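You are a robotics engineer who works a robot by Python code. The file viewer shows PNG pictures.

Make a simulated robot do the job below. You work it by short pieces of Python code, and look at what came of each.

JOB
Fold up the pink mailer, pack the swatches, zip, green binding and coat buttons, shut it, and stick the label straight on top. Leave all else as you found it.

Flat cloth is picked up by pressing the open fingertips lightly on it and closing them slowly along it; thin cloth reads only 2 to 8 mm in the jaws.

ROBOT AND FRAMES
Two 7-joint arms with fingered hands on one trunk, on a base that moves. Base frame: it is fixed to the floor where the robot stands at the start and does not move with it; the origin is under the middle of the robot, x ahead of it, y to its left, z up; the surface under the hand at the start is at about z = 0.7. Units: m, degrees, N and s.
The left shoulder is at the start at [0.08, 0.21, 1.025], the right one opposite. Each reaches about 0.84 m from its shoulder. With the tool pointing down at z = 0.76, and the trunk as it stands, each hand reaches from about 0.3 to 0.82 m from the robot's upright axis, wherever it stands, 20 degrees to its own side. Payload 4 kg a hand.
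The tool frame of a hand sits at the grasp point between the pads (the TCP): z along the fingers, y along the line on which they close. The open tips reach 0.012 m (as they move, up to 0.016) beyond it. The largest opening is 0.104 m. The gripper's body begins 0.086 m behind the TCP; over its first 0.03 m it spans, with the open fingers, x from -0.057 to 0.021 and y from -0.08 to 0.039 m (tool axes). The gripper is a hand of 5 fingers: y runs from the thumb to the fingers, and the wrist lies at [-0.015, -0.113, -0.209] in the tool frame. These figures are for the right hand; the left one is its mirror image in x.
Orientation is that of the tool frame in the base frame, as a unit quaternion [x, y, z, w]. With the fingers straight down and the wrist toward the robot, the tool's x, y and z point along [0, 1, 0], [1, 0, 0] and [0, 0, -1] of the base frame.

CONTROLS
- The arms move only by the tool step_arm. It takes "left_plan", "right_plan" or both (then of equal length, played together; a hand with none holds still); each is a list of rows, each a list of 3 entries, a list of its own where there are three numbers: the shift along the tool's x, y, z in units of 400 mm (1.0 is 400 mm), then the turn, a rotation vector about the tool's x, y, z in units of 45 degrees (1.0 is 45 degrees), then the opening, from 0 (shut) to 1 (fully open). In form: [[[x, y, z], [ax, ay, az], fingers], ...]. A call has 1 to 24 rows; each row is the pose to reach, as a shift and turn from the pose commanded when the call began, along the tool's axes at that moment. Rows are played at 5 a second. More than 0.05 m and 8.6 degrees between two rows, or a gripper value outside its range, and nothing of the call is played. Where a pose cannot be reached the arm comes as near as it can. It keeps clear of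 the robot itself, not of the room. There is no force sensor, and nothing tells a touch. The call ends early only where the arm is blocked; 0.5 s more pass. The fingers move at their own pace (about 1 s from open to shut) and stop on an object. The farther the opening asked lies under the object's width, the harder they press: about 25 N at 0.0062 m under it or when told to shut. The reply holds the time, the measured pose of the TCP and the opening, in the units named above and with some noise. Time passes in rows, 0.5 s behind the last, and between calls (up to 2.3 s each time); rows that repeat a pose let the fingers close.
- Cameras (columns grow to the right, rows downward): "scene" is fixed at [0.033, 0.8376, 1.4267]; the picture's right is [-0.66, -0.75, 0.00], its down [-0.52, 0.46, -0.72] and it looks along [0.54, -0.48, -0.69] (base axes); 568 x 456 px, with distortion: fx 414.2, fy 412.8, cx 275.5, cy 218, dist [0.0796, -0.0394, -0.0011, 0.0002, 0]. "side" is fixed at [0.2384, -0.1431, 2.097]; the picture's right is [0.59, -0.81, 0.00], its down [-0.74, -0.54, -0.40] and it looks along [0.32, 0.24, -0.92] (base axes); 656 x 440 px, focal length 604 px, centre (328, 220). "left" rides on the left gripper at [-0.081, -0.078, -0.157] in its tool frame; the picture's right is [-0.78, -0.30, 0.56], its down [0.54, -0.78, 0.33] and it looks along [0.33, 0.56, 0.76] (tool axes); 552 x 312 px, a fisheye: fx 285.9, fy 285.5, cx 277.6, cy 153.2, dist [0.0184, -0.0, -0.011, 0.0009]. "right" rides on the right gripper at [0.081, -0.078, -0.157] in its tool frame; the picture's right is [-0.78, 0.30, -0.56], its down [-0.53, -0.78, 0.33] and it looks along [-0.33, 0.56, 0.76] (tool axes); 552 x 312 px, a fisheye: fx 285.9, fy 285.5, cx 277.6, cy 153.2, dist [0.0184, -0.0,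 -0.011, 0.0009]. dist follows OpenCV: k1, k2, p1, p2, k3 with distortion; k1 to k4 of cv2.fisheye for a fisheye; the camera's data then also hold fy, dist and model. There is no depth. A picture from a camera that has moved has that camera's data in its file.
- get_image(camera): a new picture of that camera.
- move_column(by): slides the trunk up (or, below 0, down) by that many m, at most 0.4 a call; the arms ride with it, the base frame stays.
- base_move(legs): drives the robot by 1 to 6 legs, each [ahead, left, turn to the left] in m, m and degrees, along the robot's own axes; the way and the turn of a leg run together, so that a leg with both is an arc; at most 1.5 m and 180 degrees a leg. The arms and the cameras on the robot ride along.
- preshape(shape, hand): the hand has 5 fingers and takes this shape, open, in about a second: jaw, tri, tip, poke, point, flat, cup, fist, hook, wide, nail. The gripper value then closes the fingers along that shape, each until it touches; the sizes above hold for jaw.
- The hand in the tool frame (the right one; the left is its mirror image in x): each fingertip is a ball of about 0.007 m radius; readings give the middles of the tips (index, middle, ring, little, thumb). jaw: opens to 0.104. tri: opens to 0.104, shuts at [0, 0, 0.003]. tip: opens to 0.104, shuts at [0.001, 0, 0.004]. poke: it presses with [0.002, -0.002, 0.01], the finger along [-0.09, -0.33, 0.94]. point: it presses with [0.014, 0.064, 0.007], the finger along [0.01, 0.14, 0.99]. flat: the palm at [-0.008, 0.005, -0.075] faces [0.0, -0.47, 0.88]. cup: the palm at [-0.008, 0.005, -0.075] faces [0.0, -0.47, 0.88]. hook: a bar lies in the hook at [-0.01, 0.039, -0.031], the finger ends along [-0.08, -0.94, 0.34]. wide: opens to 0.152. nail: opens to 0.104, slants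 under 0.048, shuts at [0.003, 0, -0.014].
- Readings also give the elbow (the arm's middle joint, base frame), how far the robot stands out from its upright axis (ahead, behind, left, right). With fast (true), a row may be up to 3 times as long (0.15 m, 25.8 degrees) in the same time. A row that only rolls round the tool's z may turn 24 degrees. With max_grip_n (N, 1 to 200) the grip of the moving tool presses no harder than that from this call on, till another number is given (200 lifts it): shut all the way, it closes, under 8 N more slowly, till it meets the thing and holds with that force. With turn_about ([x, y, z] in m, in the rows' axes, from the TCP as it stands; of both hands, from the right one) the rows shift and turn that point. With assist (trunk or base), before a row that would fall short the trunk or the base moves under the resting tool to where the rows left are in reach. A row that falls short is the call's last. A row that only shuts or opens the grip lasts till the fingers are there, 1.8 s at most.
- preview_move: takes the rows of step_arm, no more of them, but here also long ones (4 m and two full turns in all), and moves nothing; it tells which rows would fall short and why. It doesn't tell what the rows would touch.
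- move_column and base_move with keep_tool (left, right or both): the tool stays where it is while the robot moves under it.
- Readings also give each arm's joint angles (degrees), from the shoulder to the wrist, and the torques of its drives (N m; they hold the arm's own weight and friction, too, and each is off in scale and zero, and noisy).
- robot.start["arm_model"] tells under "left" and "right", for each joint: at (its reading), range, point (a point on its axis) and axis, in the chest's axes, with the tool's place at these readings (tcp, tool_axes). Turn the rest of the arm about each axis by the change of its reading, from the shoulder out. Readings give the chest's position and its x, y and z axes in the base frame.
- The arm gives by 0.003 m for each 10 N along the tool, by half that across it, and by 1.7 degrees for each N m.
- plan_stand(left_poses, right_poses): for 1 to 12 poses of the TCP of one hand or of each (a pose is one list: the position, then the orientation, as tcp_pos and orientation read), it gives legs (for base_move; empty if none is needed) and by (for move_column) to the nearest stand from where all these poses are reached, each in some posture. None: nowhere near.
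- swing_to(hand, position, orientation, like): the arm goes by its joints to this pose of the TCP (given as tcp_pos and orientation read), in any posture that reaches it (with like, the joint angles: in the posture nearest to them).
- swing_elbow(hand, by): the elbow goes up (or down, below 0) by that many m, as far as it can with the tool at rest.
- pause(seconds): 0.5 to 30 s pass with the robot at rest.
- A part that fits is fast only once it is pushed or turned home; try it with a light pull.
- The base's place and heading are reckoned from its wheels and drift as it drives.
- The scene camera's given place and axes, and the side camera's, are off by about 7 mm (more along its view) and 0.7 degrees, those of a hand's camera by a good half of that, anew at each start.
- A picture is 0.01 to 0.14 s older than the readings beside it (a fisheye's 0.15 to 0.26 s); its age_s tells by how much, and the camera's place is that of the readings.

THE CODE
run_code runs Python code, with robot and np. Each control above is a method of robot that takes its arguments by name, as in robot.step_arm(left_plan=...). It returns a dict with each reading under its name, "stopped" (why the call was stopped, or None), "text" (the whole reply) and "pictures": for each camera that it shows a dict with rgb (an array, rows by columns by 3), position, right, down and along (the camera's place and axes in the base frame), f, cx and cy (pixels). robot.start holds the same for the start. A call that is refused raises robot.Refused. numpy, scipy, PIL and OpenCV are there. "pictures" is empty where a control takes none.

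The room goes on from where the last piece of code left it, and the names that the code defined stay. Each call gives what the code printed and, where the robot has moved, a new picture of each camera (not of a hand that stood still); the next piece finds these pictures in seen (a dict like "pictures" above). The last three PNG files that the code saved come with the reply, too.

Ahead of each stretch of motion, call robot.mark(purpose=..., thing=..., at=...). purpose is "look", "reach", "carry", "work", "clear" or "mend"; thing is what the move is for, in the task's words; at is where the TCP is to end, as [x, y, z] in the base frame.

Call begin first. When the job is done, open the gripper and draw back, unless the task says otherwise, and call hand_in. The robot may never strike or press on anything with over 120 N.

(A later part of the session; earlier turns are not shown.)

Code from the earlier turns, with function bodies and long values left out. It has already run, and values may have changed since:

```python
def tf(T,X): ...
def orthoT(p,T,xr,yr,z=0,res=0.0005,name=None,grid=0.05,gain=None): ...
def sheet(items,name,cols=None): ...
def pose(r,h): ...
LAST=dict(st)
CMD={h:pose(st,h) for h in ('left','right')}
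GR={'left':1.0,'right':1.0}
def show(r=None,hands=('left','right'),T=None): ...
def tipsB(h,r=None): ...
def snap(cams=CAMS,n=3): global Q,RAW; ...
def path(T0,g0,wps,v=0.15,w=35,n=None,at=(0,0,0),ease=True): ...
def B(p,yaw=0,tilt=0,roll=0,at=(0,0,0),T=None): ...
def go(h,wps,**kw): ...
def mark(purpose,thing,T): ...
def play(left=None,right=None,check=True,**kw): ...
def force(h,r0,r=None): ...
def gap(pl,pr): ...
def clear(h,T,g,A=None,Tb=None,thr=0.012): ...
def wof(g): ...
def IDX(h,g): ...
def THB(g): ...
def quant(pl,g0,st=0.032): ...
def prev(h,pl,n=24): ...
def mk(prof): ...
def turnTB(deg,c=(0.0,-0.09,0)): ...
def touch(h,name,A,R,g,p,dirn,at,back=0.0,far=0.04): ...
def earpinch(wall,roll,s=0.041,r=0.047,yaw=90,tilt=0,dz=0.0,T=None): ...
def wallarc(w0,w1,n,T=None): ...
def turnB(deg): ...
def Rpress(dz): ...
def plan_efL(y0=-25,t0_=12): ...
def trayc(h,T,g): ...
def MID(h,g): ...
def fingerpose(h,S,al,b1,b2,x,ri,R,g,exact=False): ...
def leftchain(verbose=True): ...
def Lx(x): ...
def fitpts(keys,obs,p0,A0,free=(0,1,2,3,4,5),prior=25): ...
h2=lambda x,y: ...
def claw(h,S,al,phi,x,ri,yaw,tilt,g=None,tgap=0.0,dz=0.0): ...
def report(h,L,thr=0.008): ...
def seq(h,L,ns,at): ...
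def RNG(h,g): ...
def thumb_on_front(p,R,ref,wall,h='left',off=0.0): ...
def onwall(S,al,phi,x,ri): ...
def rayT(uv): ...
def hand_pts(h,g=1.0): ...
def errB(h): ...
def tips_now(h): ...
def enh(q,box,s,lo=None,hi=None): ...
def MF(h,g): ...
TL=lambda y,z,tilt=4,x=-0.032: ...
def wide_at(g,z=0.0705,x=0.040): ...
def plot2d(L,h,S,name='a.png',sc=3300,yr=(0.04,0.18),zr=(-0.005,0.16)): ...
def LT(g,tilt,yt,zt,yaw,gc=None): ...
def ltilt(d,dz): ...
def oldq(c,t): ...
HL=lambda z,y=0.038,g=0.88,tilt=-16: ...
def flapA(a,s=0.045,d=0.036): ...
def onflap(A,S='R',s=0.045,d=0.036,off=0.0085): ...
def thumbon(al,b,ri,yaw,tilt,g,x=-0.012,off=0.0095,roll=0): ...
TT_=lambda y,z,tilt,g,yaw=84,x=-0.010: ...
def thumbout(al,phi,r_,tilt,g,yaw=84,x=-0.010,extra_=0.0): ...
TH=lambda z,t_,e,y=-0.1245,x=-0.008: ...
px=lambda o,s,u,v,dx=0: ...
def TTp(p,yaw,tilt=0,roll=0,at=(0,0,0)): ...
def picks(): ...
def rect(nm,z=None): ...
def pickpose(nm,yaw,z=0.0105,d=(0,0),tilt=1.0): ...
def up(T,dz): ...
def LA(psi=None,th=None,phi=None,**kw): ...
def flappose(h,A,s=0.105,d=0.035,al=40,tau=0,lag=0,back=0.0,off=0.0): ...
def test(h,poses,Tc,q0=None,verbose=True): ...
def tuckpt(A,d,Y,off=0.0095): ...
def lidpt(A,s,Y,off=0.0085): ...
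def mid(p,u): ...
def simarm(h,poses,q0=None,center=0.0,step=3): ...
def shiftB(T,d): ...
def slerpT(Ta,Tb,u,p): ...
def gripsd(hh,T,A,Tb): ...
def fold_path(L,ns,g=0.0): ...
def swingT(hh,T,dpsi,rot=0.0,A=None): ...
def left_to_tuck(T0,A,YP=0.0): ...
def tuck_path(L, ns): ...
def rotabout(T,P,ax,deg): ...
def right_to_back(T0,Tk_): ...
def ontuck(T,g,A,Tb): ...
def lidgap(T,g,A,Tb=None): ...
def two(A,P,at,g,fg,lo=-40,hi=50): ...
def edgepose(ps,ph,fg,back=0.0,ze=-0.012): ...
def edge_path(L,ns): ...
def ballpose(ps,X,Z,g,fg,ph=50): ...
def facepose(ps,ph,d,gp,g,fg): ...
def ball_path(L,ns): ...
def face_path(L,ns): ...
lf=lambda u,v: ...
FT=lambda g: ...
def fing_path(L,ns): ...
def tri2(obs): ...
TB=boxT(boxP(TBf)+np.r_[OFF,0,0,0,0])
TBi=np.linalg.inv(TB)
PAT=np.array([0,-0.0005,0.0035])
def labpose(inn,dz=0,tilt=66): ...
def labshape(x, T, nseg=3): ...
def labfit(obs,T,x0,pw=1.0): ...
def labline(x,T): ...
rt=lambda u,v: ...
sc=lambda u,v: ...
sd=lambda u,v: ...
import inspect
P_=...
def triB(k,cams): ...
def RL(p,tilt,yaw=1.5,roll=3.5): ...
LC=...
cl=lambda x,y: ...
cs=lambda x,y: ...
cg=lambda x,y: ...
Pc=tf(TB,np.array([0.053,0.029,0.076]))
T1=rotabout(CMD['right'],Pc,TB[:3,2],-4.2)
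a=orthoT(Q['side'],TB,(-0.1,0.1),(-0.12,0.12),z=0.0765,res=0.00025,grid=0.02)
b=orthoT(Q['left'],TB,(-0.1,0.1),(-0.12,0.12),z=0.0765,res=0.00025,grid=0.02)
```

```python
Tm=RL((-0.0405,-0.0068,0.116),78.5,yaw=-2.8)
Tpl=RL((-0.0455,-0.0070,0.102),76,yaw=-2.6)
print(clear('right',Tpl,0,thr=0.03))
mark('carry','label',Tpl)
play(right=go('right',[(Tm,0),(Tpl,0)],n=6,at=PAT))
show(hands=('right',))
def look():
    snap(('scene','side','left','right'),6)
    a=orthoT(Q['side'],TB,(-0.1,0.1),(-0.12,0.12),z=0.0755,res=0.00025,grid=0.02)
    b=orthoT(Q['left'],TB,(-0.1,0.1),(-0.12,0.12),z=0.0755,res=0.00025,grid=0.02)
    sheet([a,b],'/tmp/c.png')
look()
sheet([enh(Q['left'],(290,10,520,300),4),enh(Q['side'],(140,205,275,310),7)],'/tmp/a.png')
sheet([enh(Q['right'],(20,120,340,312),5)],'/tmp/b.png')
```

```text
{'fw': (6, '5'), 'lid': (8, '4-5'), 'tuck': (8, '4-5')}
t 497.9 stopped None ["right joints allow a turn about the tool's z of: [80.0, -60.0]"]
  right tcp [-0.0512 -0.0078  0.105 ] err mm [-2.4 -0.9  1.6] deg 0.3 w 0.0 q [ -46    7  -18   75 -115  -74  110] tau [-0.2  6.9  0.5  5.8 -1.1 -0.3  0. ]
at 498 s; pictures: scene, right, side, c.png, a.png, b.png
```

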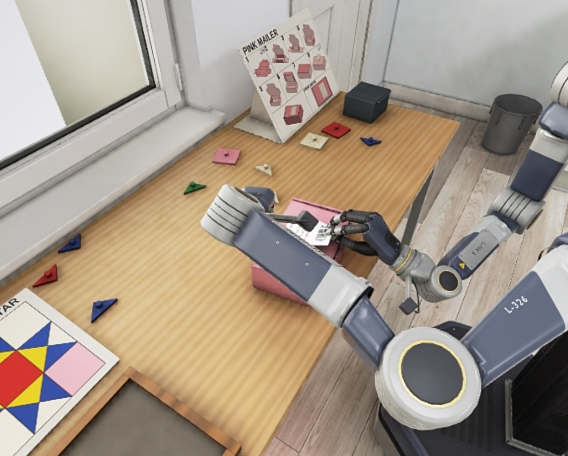

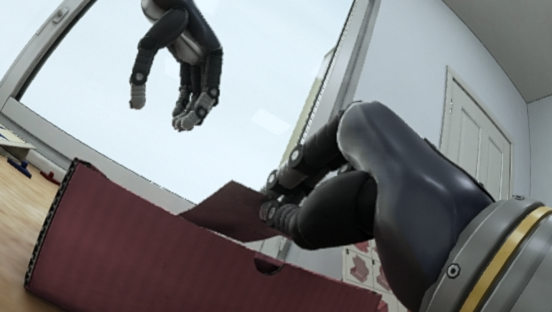

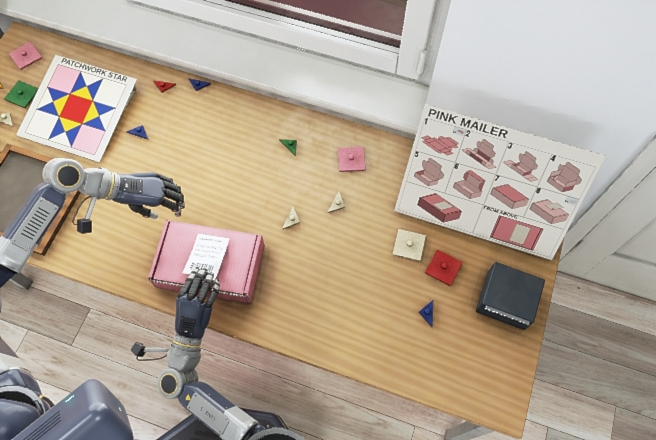

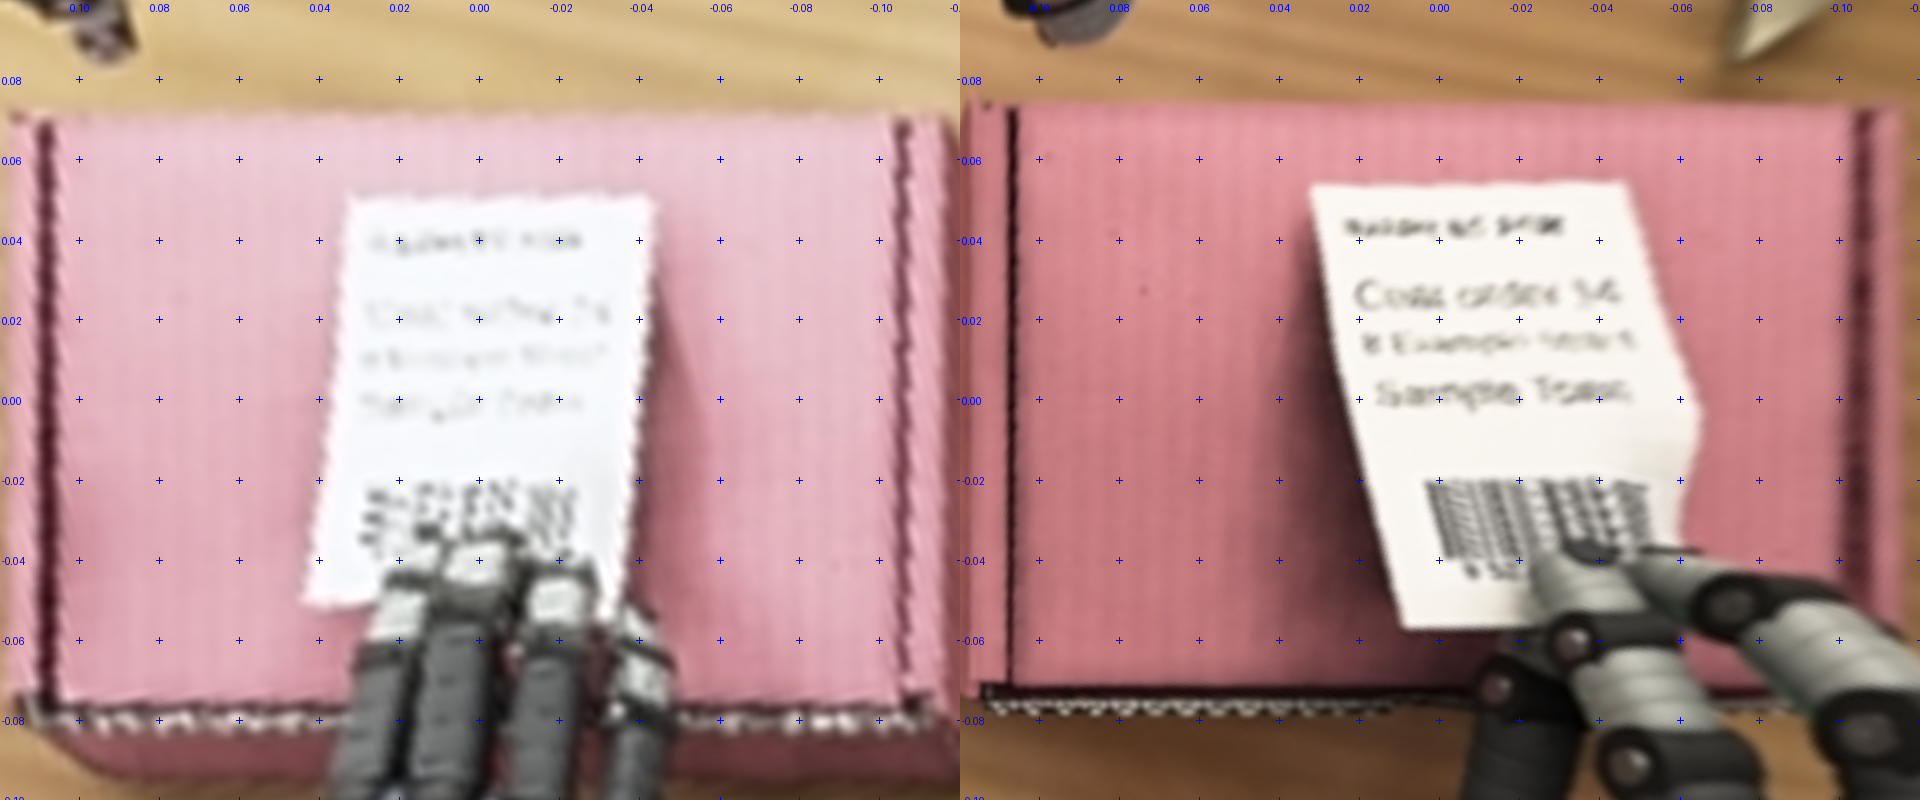

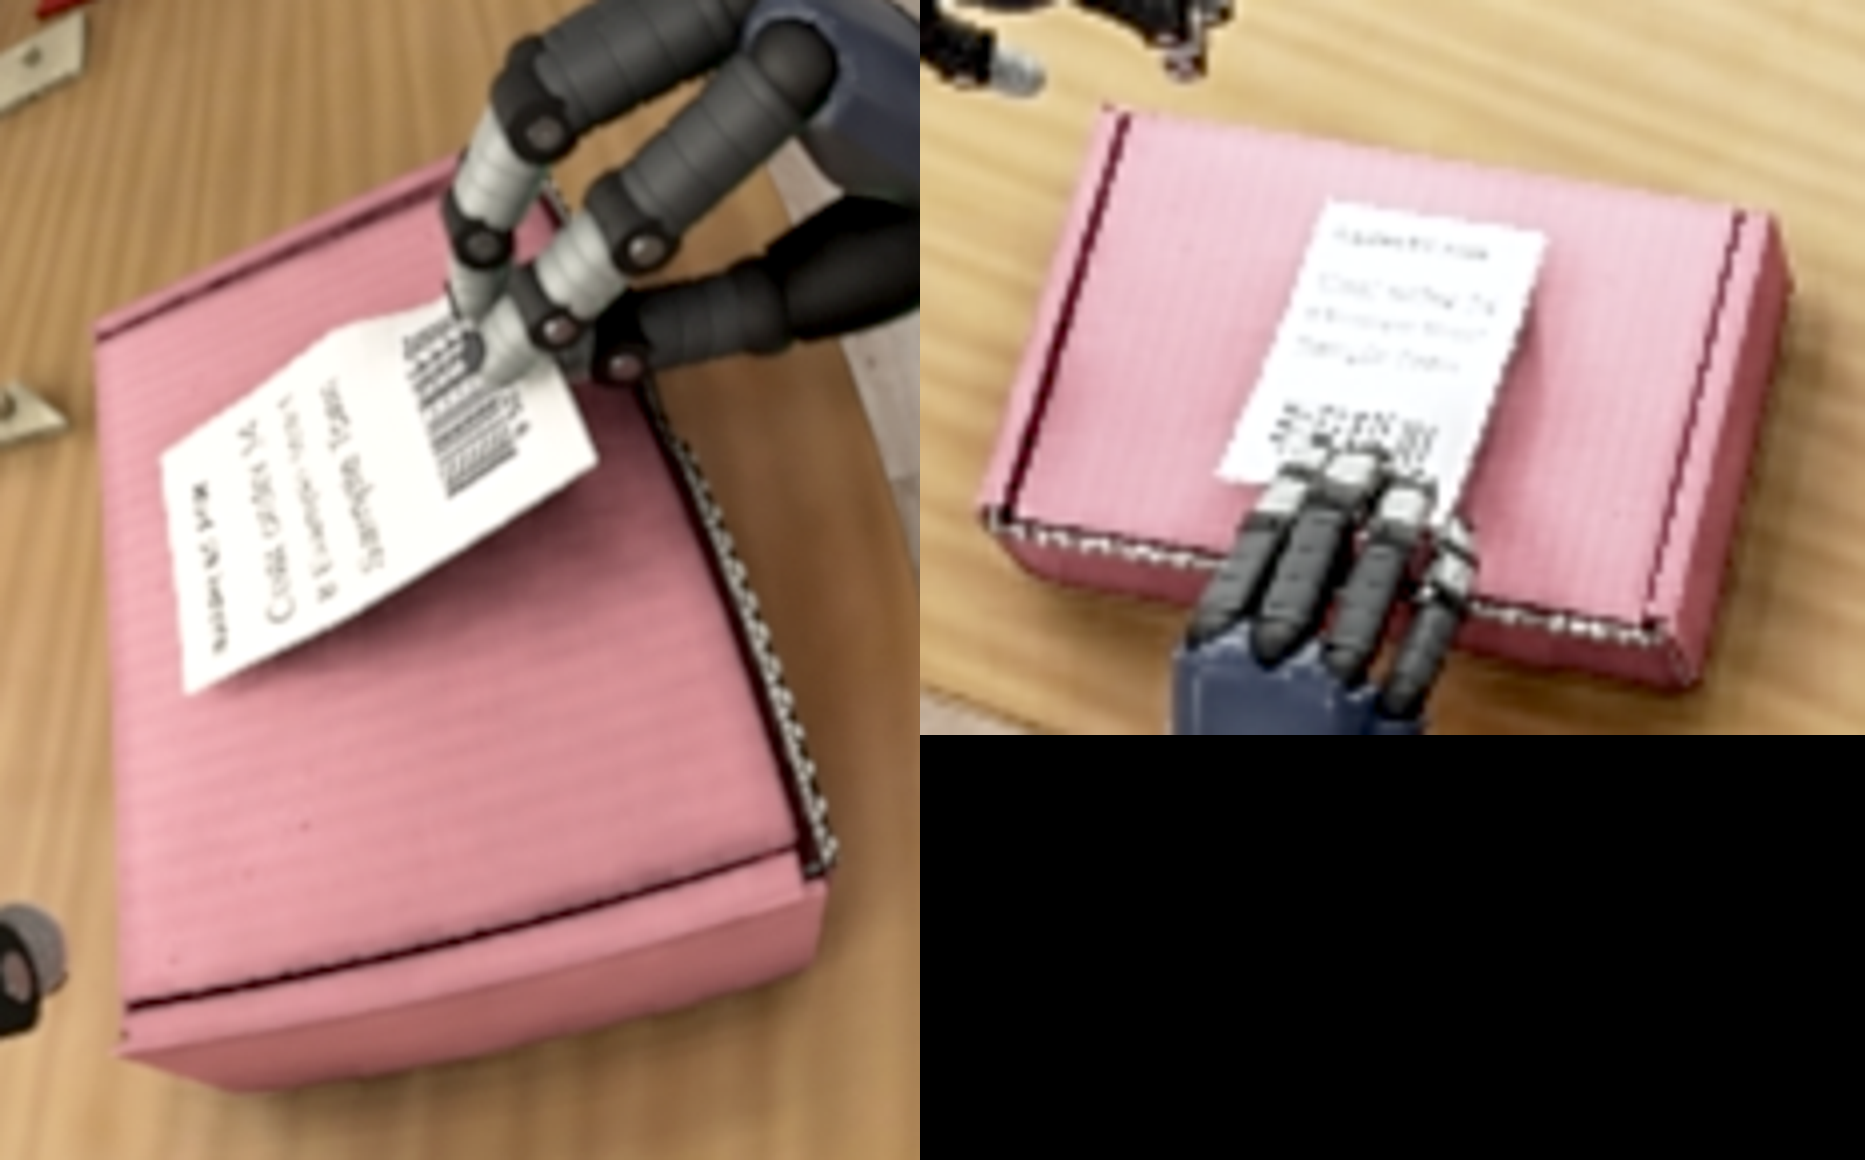

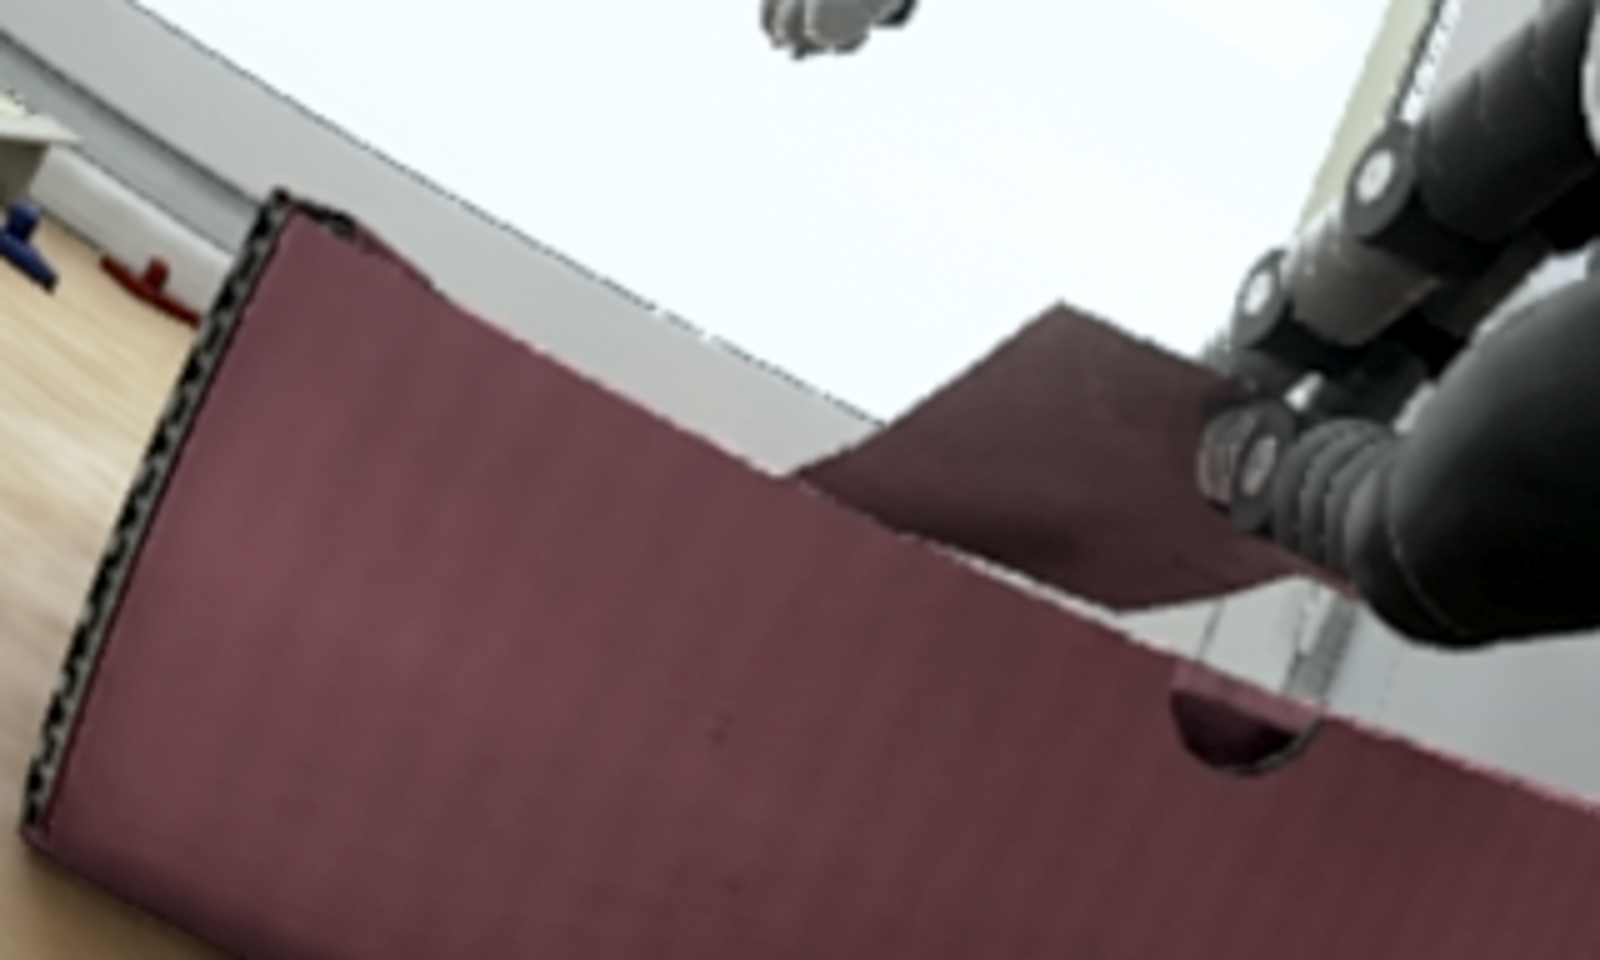

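```python
g=0.35
def LP(x,z,y=-0.0065,yaw=-90,tilt=2,g=0.35,roll=0): return B((x,y,z),yaw,tilt,roll,at=(0,0,0.003))
Th=LP(0.038,0.102); Tc=LP(0.038,0.0845); Tp=LP(0.038,0.079)
print(tf(TBi@Tp,np.array([THB(g),IDX('left',g),FT(g)])).round(4))
pl1=go('left',[(LP(0.041,0.122,y=0.022,yaw=-86,tilt=4),g),(Th,g),(Tc,g)],v=0.11,at=(0,0,0.003))
pl1=quant(pl1,GR['left'])
pl2=path(Tc,g,[(Tp,g)],n=2,ease=False)
print(len(pl1),prev('left',pl1+pl2),gap(pl1+pl2,[(CMD['right'],0)]))
for T,_ in pl1: print(tf(TBi,T[:3,3]).round(3),clear('left',T,g))
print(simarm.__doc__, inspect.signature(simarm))
```

```text
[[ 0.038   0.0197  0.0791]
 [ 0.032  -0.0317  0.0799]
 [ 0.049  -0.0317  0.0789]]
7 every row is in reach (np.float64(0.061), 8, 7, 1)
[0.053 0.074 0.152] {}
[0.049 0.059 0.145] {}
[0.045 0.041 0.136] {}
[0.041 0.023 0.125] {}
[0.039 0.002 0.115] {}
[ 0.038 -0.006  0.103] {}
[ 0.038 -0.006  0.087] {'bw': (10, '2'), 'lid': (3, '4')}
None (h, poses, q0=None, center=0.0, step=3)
at 498 s; pictures: scene, side
```

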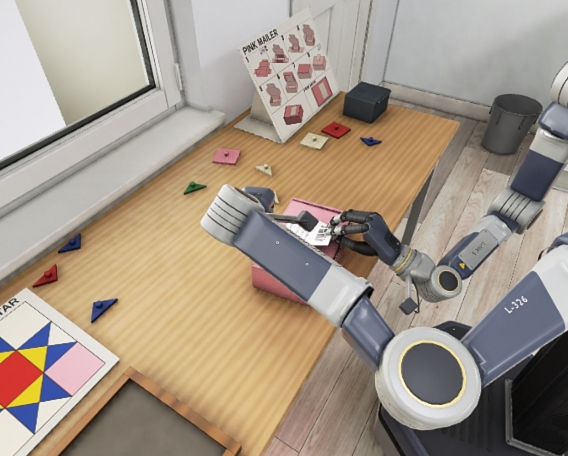

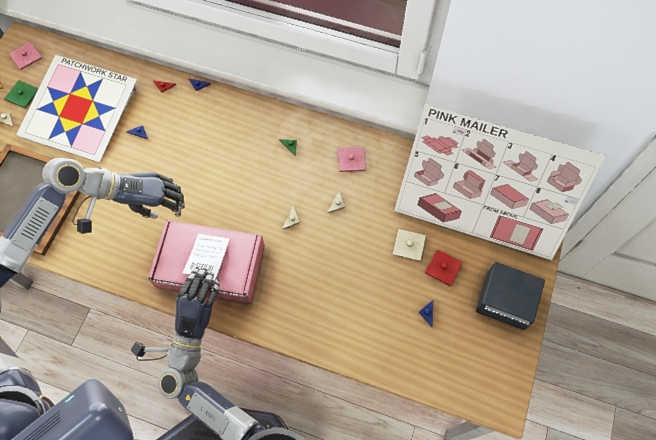

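```python
pl1=quant(go('left',[(LP(0.041,0.122,y=0.022,yaw=-86,tilt=4),g),(Th,g),(LP(0.038,0.092),g)],v=0.10,at=(0,0,0.003)),GR['left'])
pl2=path(pl1[-1][0],g,[(Tp,g)],n=4,ease=False)
r0=LAST
mark('work','label',Tp)
play(left=pl1+pl2)
show(); print(tipsB('left').round(4), force('left',r0))
look()
sheet([enh(Q['left'],(200,20,552,312),3),enh(Q['side'],(130,195,275,310),6)],'/tmp/a.png')
sheet([enh(Q['right'],(20,100,340,312),5)],'/tmp/b.png')
```

```text
t 500.8 stopped None ["left joints allow a turn about the tool's z of: [60.0, -220.0]"]
  left tcp [ 0.0385 -0.005   0.0848] err mm [0.5 1.4 2.8] deg 0.5 w 0.0382 q [ 27  76 -84  61 109 -69 -65] tau [-0.9 12.4  3.   1.5  0.   0.2 -0. ]
  right tcp [-0.0509 -0.0081  0.1048] err mm [-2.1 -1.2  1.4] deg 0.3 w 0.0 q [ -46    7  -18   75 -115  -74  110] tau [-0.4  7.6  0.3  5.9 -1.3 -0.5  0. ]
[[ 0.0316 -0.0295  0.081 ]
 [ 0.0496 -0.0301  0.081 ]
 [ 0.0656 -0.031   0.0854]
 [ 0.0807 -0.032   0.0972]
 [ 0.0388  0.021   0.0809]] [ 0.2 -0.1 -7.1]
at 501 s; pictures: scene, left, side, c.png, a.png, b.png
```

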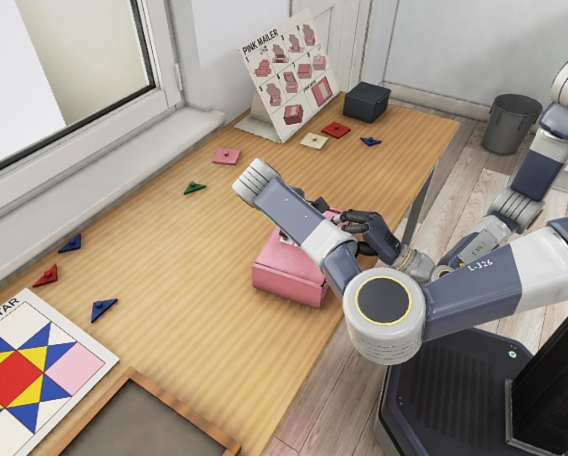

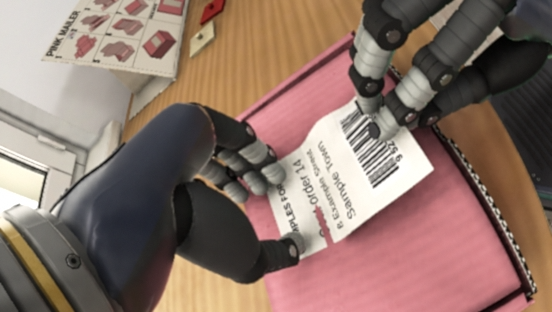

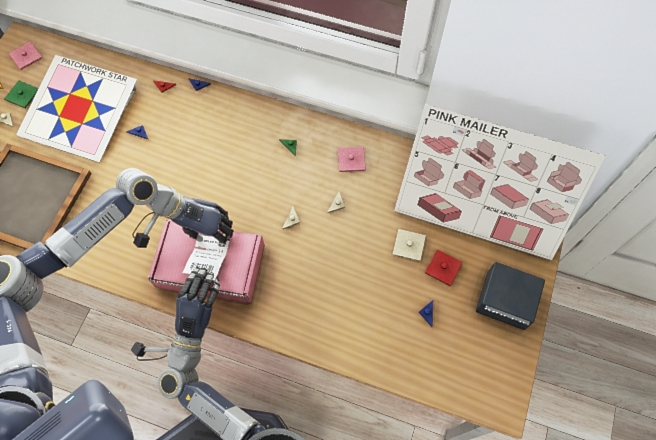

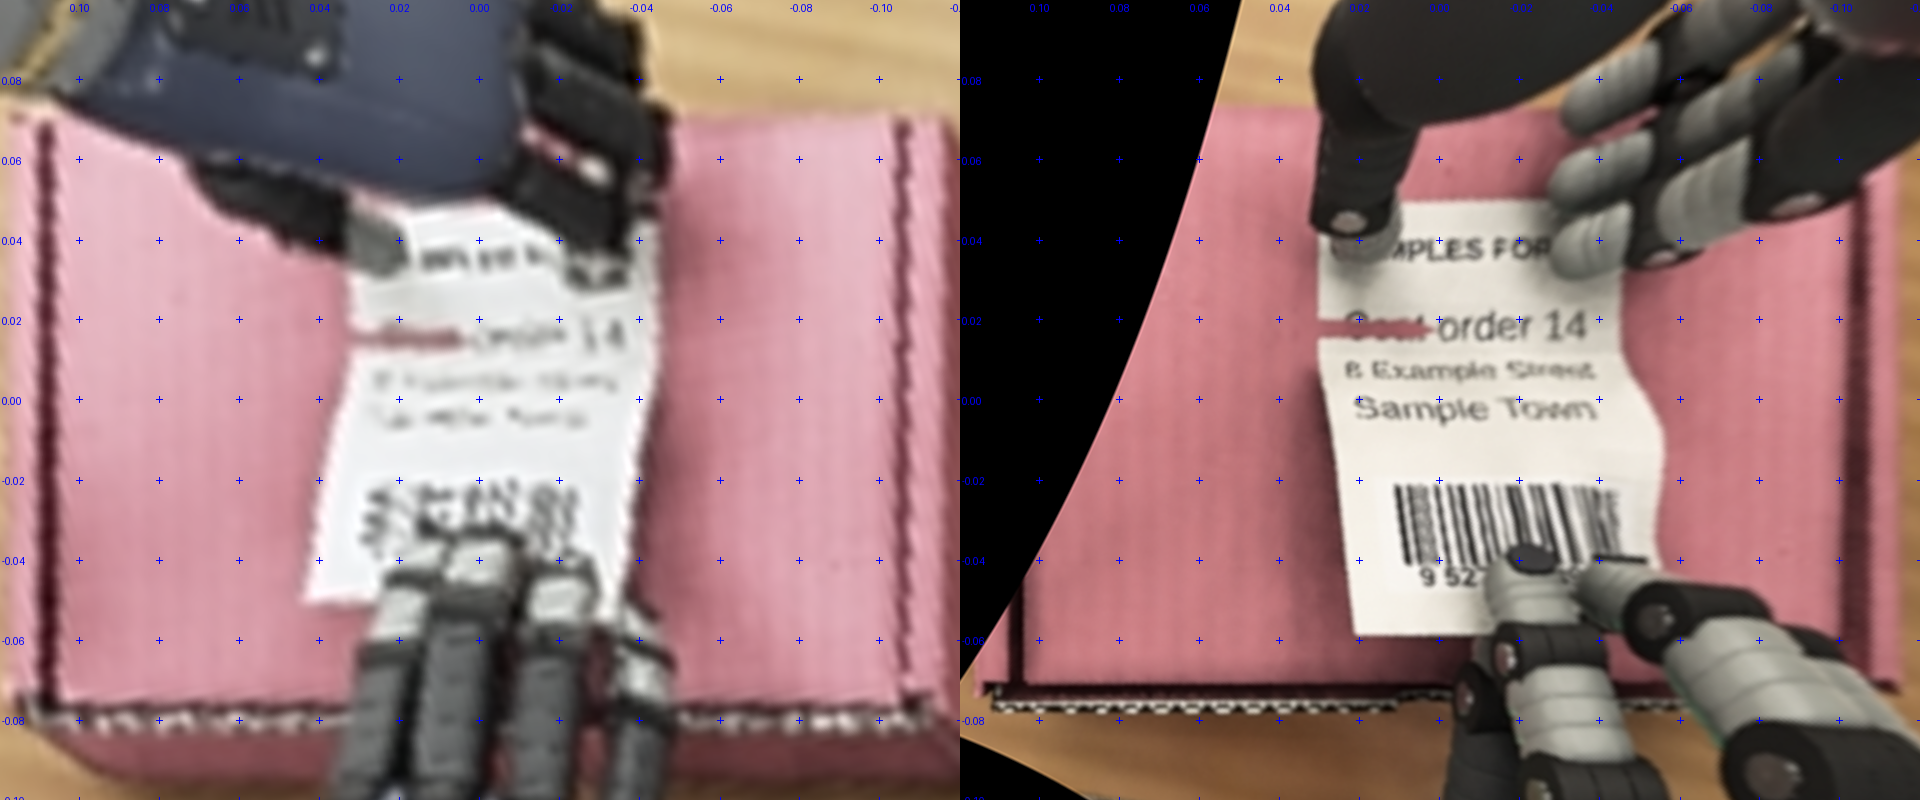

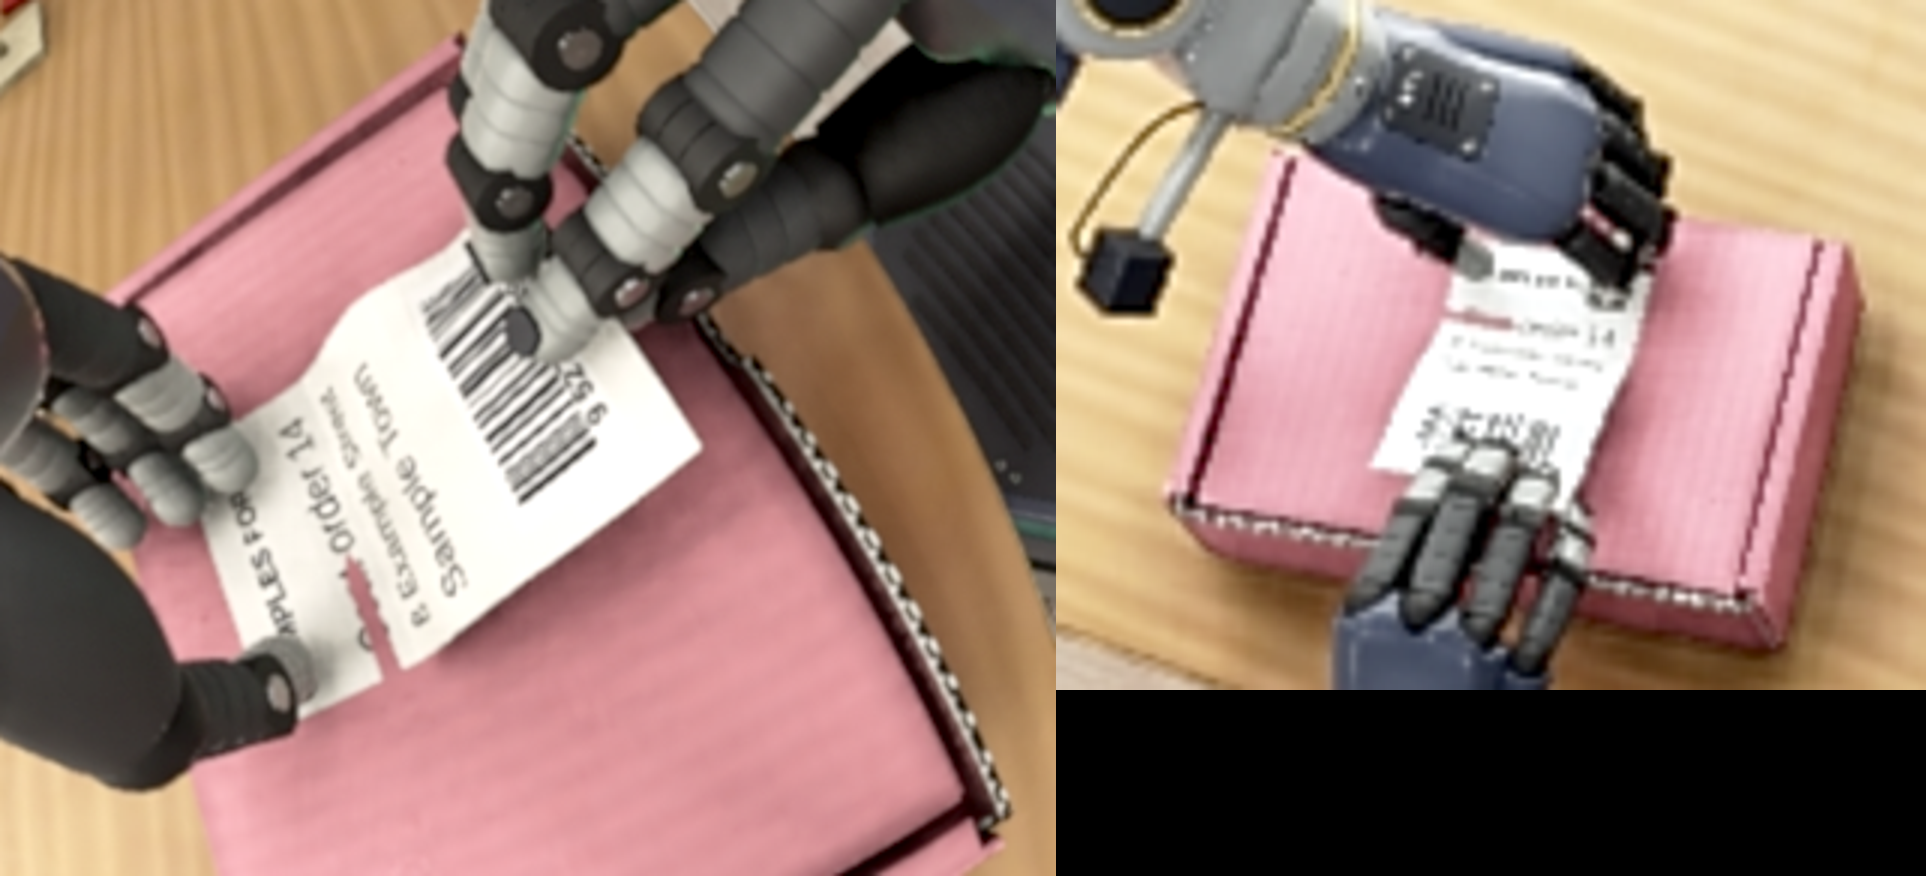

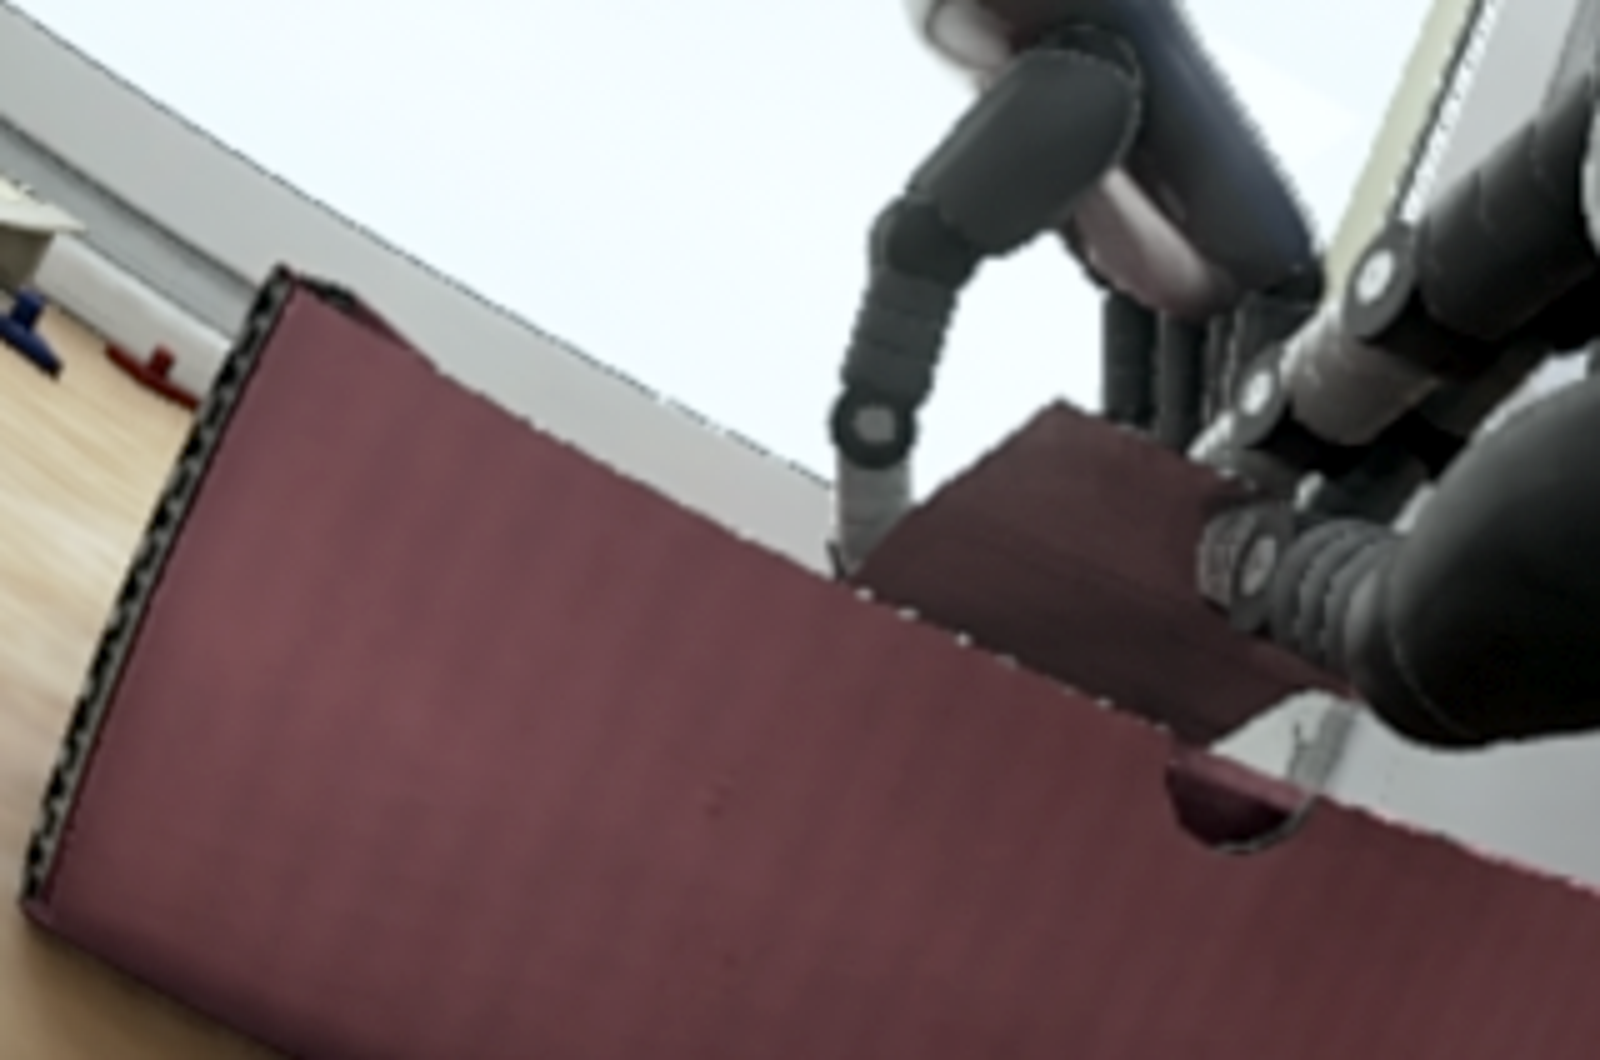

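```python
T0=CMD['right']
def sh(T,d): 
    T2=T.copy(); T2[:3,3]+=TB[:3,:3]@np.array(d); return T2
A1=sh(T0,(-0.001,0,0.003)); A2=sh(T0,(-0.004,0,0.0055)); A3=sh(T0,(-0.03,-0.002,0.008))
A4=B((-0.10,-0.06,0.15),0,66,at=PAT)
Tre=B((-0.10,-0.19,0.21),10,45,at=PAT)
plr=[(A1,0.05),(A2,0.1)]+quant(path(A2,0.1,[(A3,0.1),(A4,0.3),(Tre,0.6)],v=0.12,w=30,at=PAT),0.1)
print(len(plr),prev('right',plr),gap([(CMD['left'],g)],plr))
for T,gg in plr: print(tf(TBi,T[:3,3]).round(3),round(gg,2),clear('right',T,gg))
print({k:v for k,v in LAST.items() if 'stand' in k or 'elbow' in k})
```

```text
14 right hand would fall short: row 14 (row 14: the arm would meet the robot's body; short by 0.008 m and 1.0 degrees; the last pose is in reach with the trunk moved by 0.05 m; with assist the robot looks for a place from which the rows are in reach) (np.float64(0.061), 0, 7, 1)
[-0.05  -0.007  0.106] 0.05 {'fw': (8, '5'), 'lid': (9, '4-5'), 'tuck': (9, '4-5')}
[-0.053 -0.007  0.109] 0.1 {'fw': (9, '4-5'), 'lid': (11, '4-5'), 'tuck': (11, '4-5')}
[-0.072 -0.006  0.11 ] 0.1 {}
[-0.081 -0.013  0.113] 0.1 {}
[-0.087 -0.026  0.123] 0.18 {}
[-0.095 -0.043  0.138] 0.24 {}
[-0.103 -0.06   0.152] 0.3 {}
[-0.109 -0.079  0.164] 0.35 {}
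[-0.113 -0.098  0.175] 0.4 {}
[-0.113 -0.119  0.185] 0.45 {}
[-0.112 -0.138  0.194] 0.49 {}
[-0.109 -0.157  0.201] 0.53 {}
[-0.106 -0.174  0.207] 0.57 {}
[-0.102 -0.19   0.213] 0.6 {}
{'left_elbow': [0.1598, 0.5463, 0.998], 'right_elbow': [0.2135, -0.057, 0.7663], 'stands out': [0.62, 0.27, 0.433, 0.301]}
at 501 s; pictures: scene, side
```

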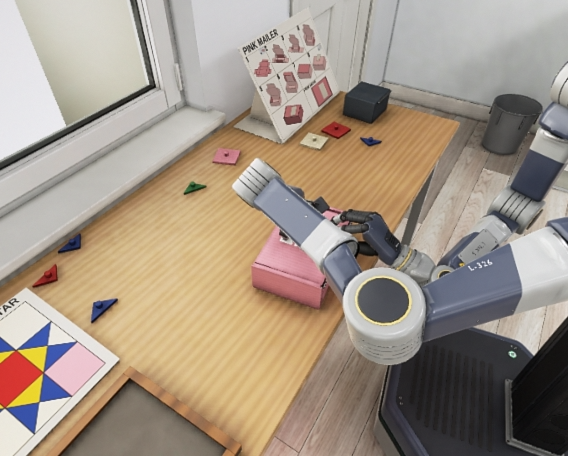

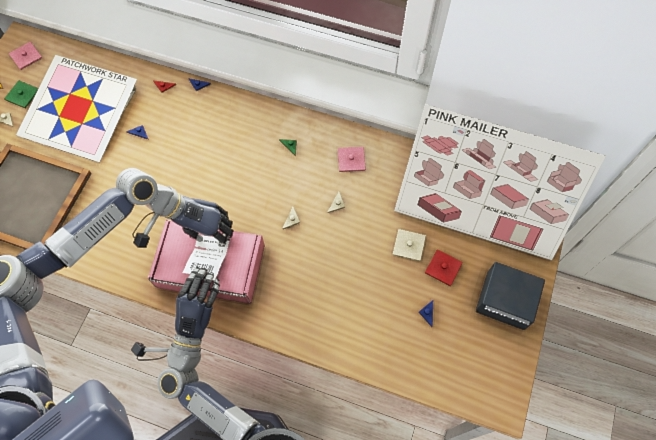

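```python
A3=sh(T0,(-0.036,-0.002,0.008))
A4=B((-0.098,-0.06,0.145),3,68,at=PAT)
for end,yaw,tilt in [((-0.08,-0.20,0.20),20,50),((-0.09,-0.19,0.20),25,55),((-0.07,-0.20,0.21),10,50)]:
    Tre=B(end,yaw,tilt,at=PAT)
    plr=[(A1,0.05),(A2,0.1)]+path(A2,0.1,[(A3,0.1)],n=3,ease=False)+quant(path(A3,0.1,[(A4,0.4),(Tre,1.0)],v=0.14,w=30,at=PAT),0.1)
    print(end,len(plr),prev('right',plr),gap([(CMD['left'],g)],plr),[clear('right',T,gg) for T,gg in plr[2:] if clear('right',T,gg)])
```

```text
(-0.08, -0.2, 0.2) 15 every row is in reach (np.float64(0.061), 0, 7, 1) [{'fw': (12, '4-5')}]
(-0.09, -0.19, 0.2) 14 every row is in reach (np.float64(0.061), 0, 7, 1) [{'fw': (12, '4-5')}]
(-0.07, -0.2, 0.21) 15 every row is in reach (np.float64(0.061), 0, 7, 1) [{'fw': (12, '4-5')}]
at 501 s; pictures: scene, side
```

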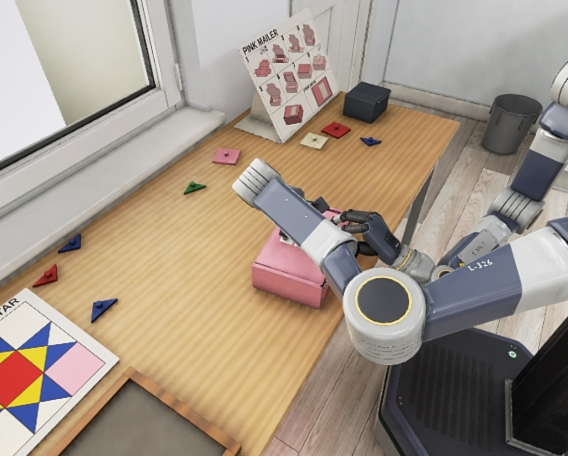

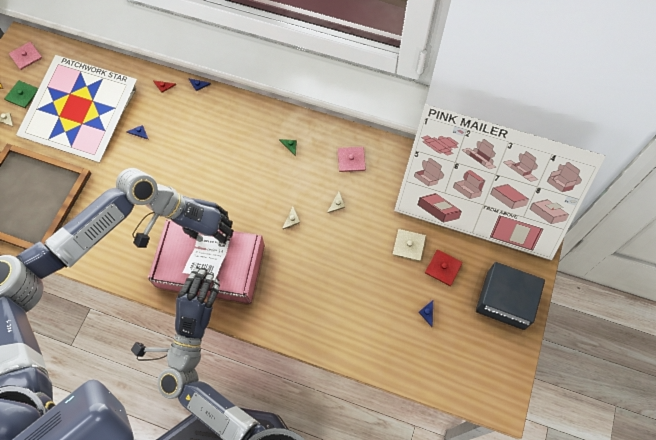

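```python
Tre=B((-0.09,-0.19,0.20),25,55,at=PAT)
mark('clear','label',A3)
A2b=sh(T0,(-0.002,0,0.0055))
play(right=[(A1,0.06),(A2b,0.12)]+path(A2b,0.12,[(A3,0.12)],n=4,ease=True))
show()
look()
sheet([enh(Q['left'],(200,20,552,312),3),enh(Q['side'],(130,195,275,310),6)],'/tmp/a.png')
sheet([enh(Q['right'],(20,100,340,312),5)],'/tmp/b.png')
```

```text
t 503.0 stopped None ["right joints allow a turn about the tool's z of: [90.0, -60.0]"]
  left tcp [ 0.0367 -0.0065  0.0857] err mm [-1.3 -0.1  3.7] deg 0.5 w 0.0362 q [ 27  76 -84  61 109 -70 -65] tau [ 0.2 12.2  3.3  1.1 -0.4  0.7 -0.2]
  right tcp [-0.0868 -0.0095  0.1122] err mm [-2.  -0.6  0.8] deg 0.2 w 0.0132 q [ -48    4  -20   80 -114  -78  107] tau [-0.3  6.7  0.5  5.3 -1.1 -0.4  0.1]
at 503 s; pictures: scene, right, side, c.png, a.png, b.png
```

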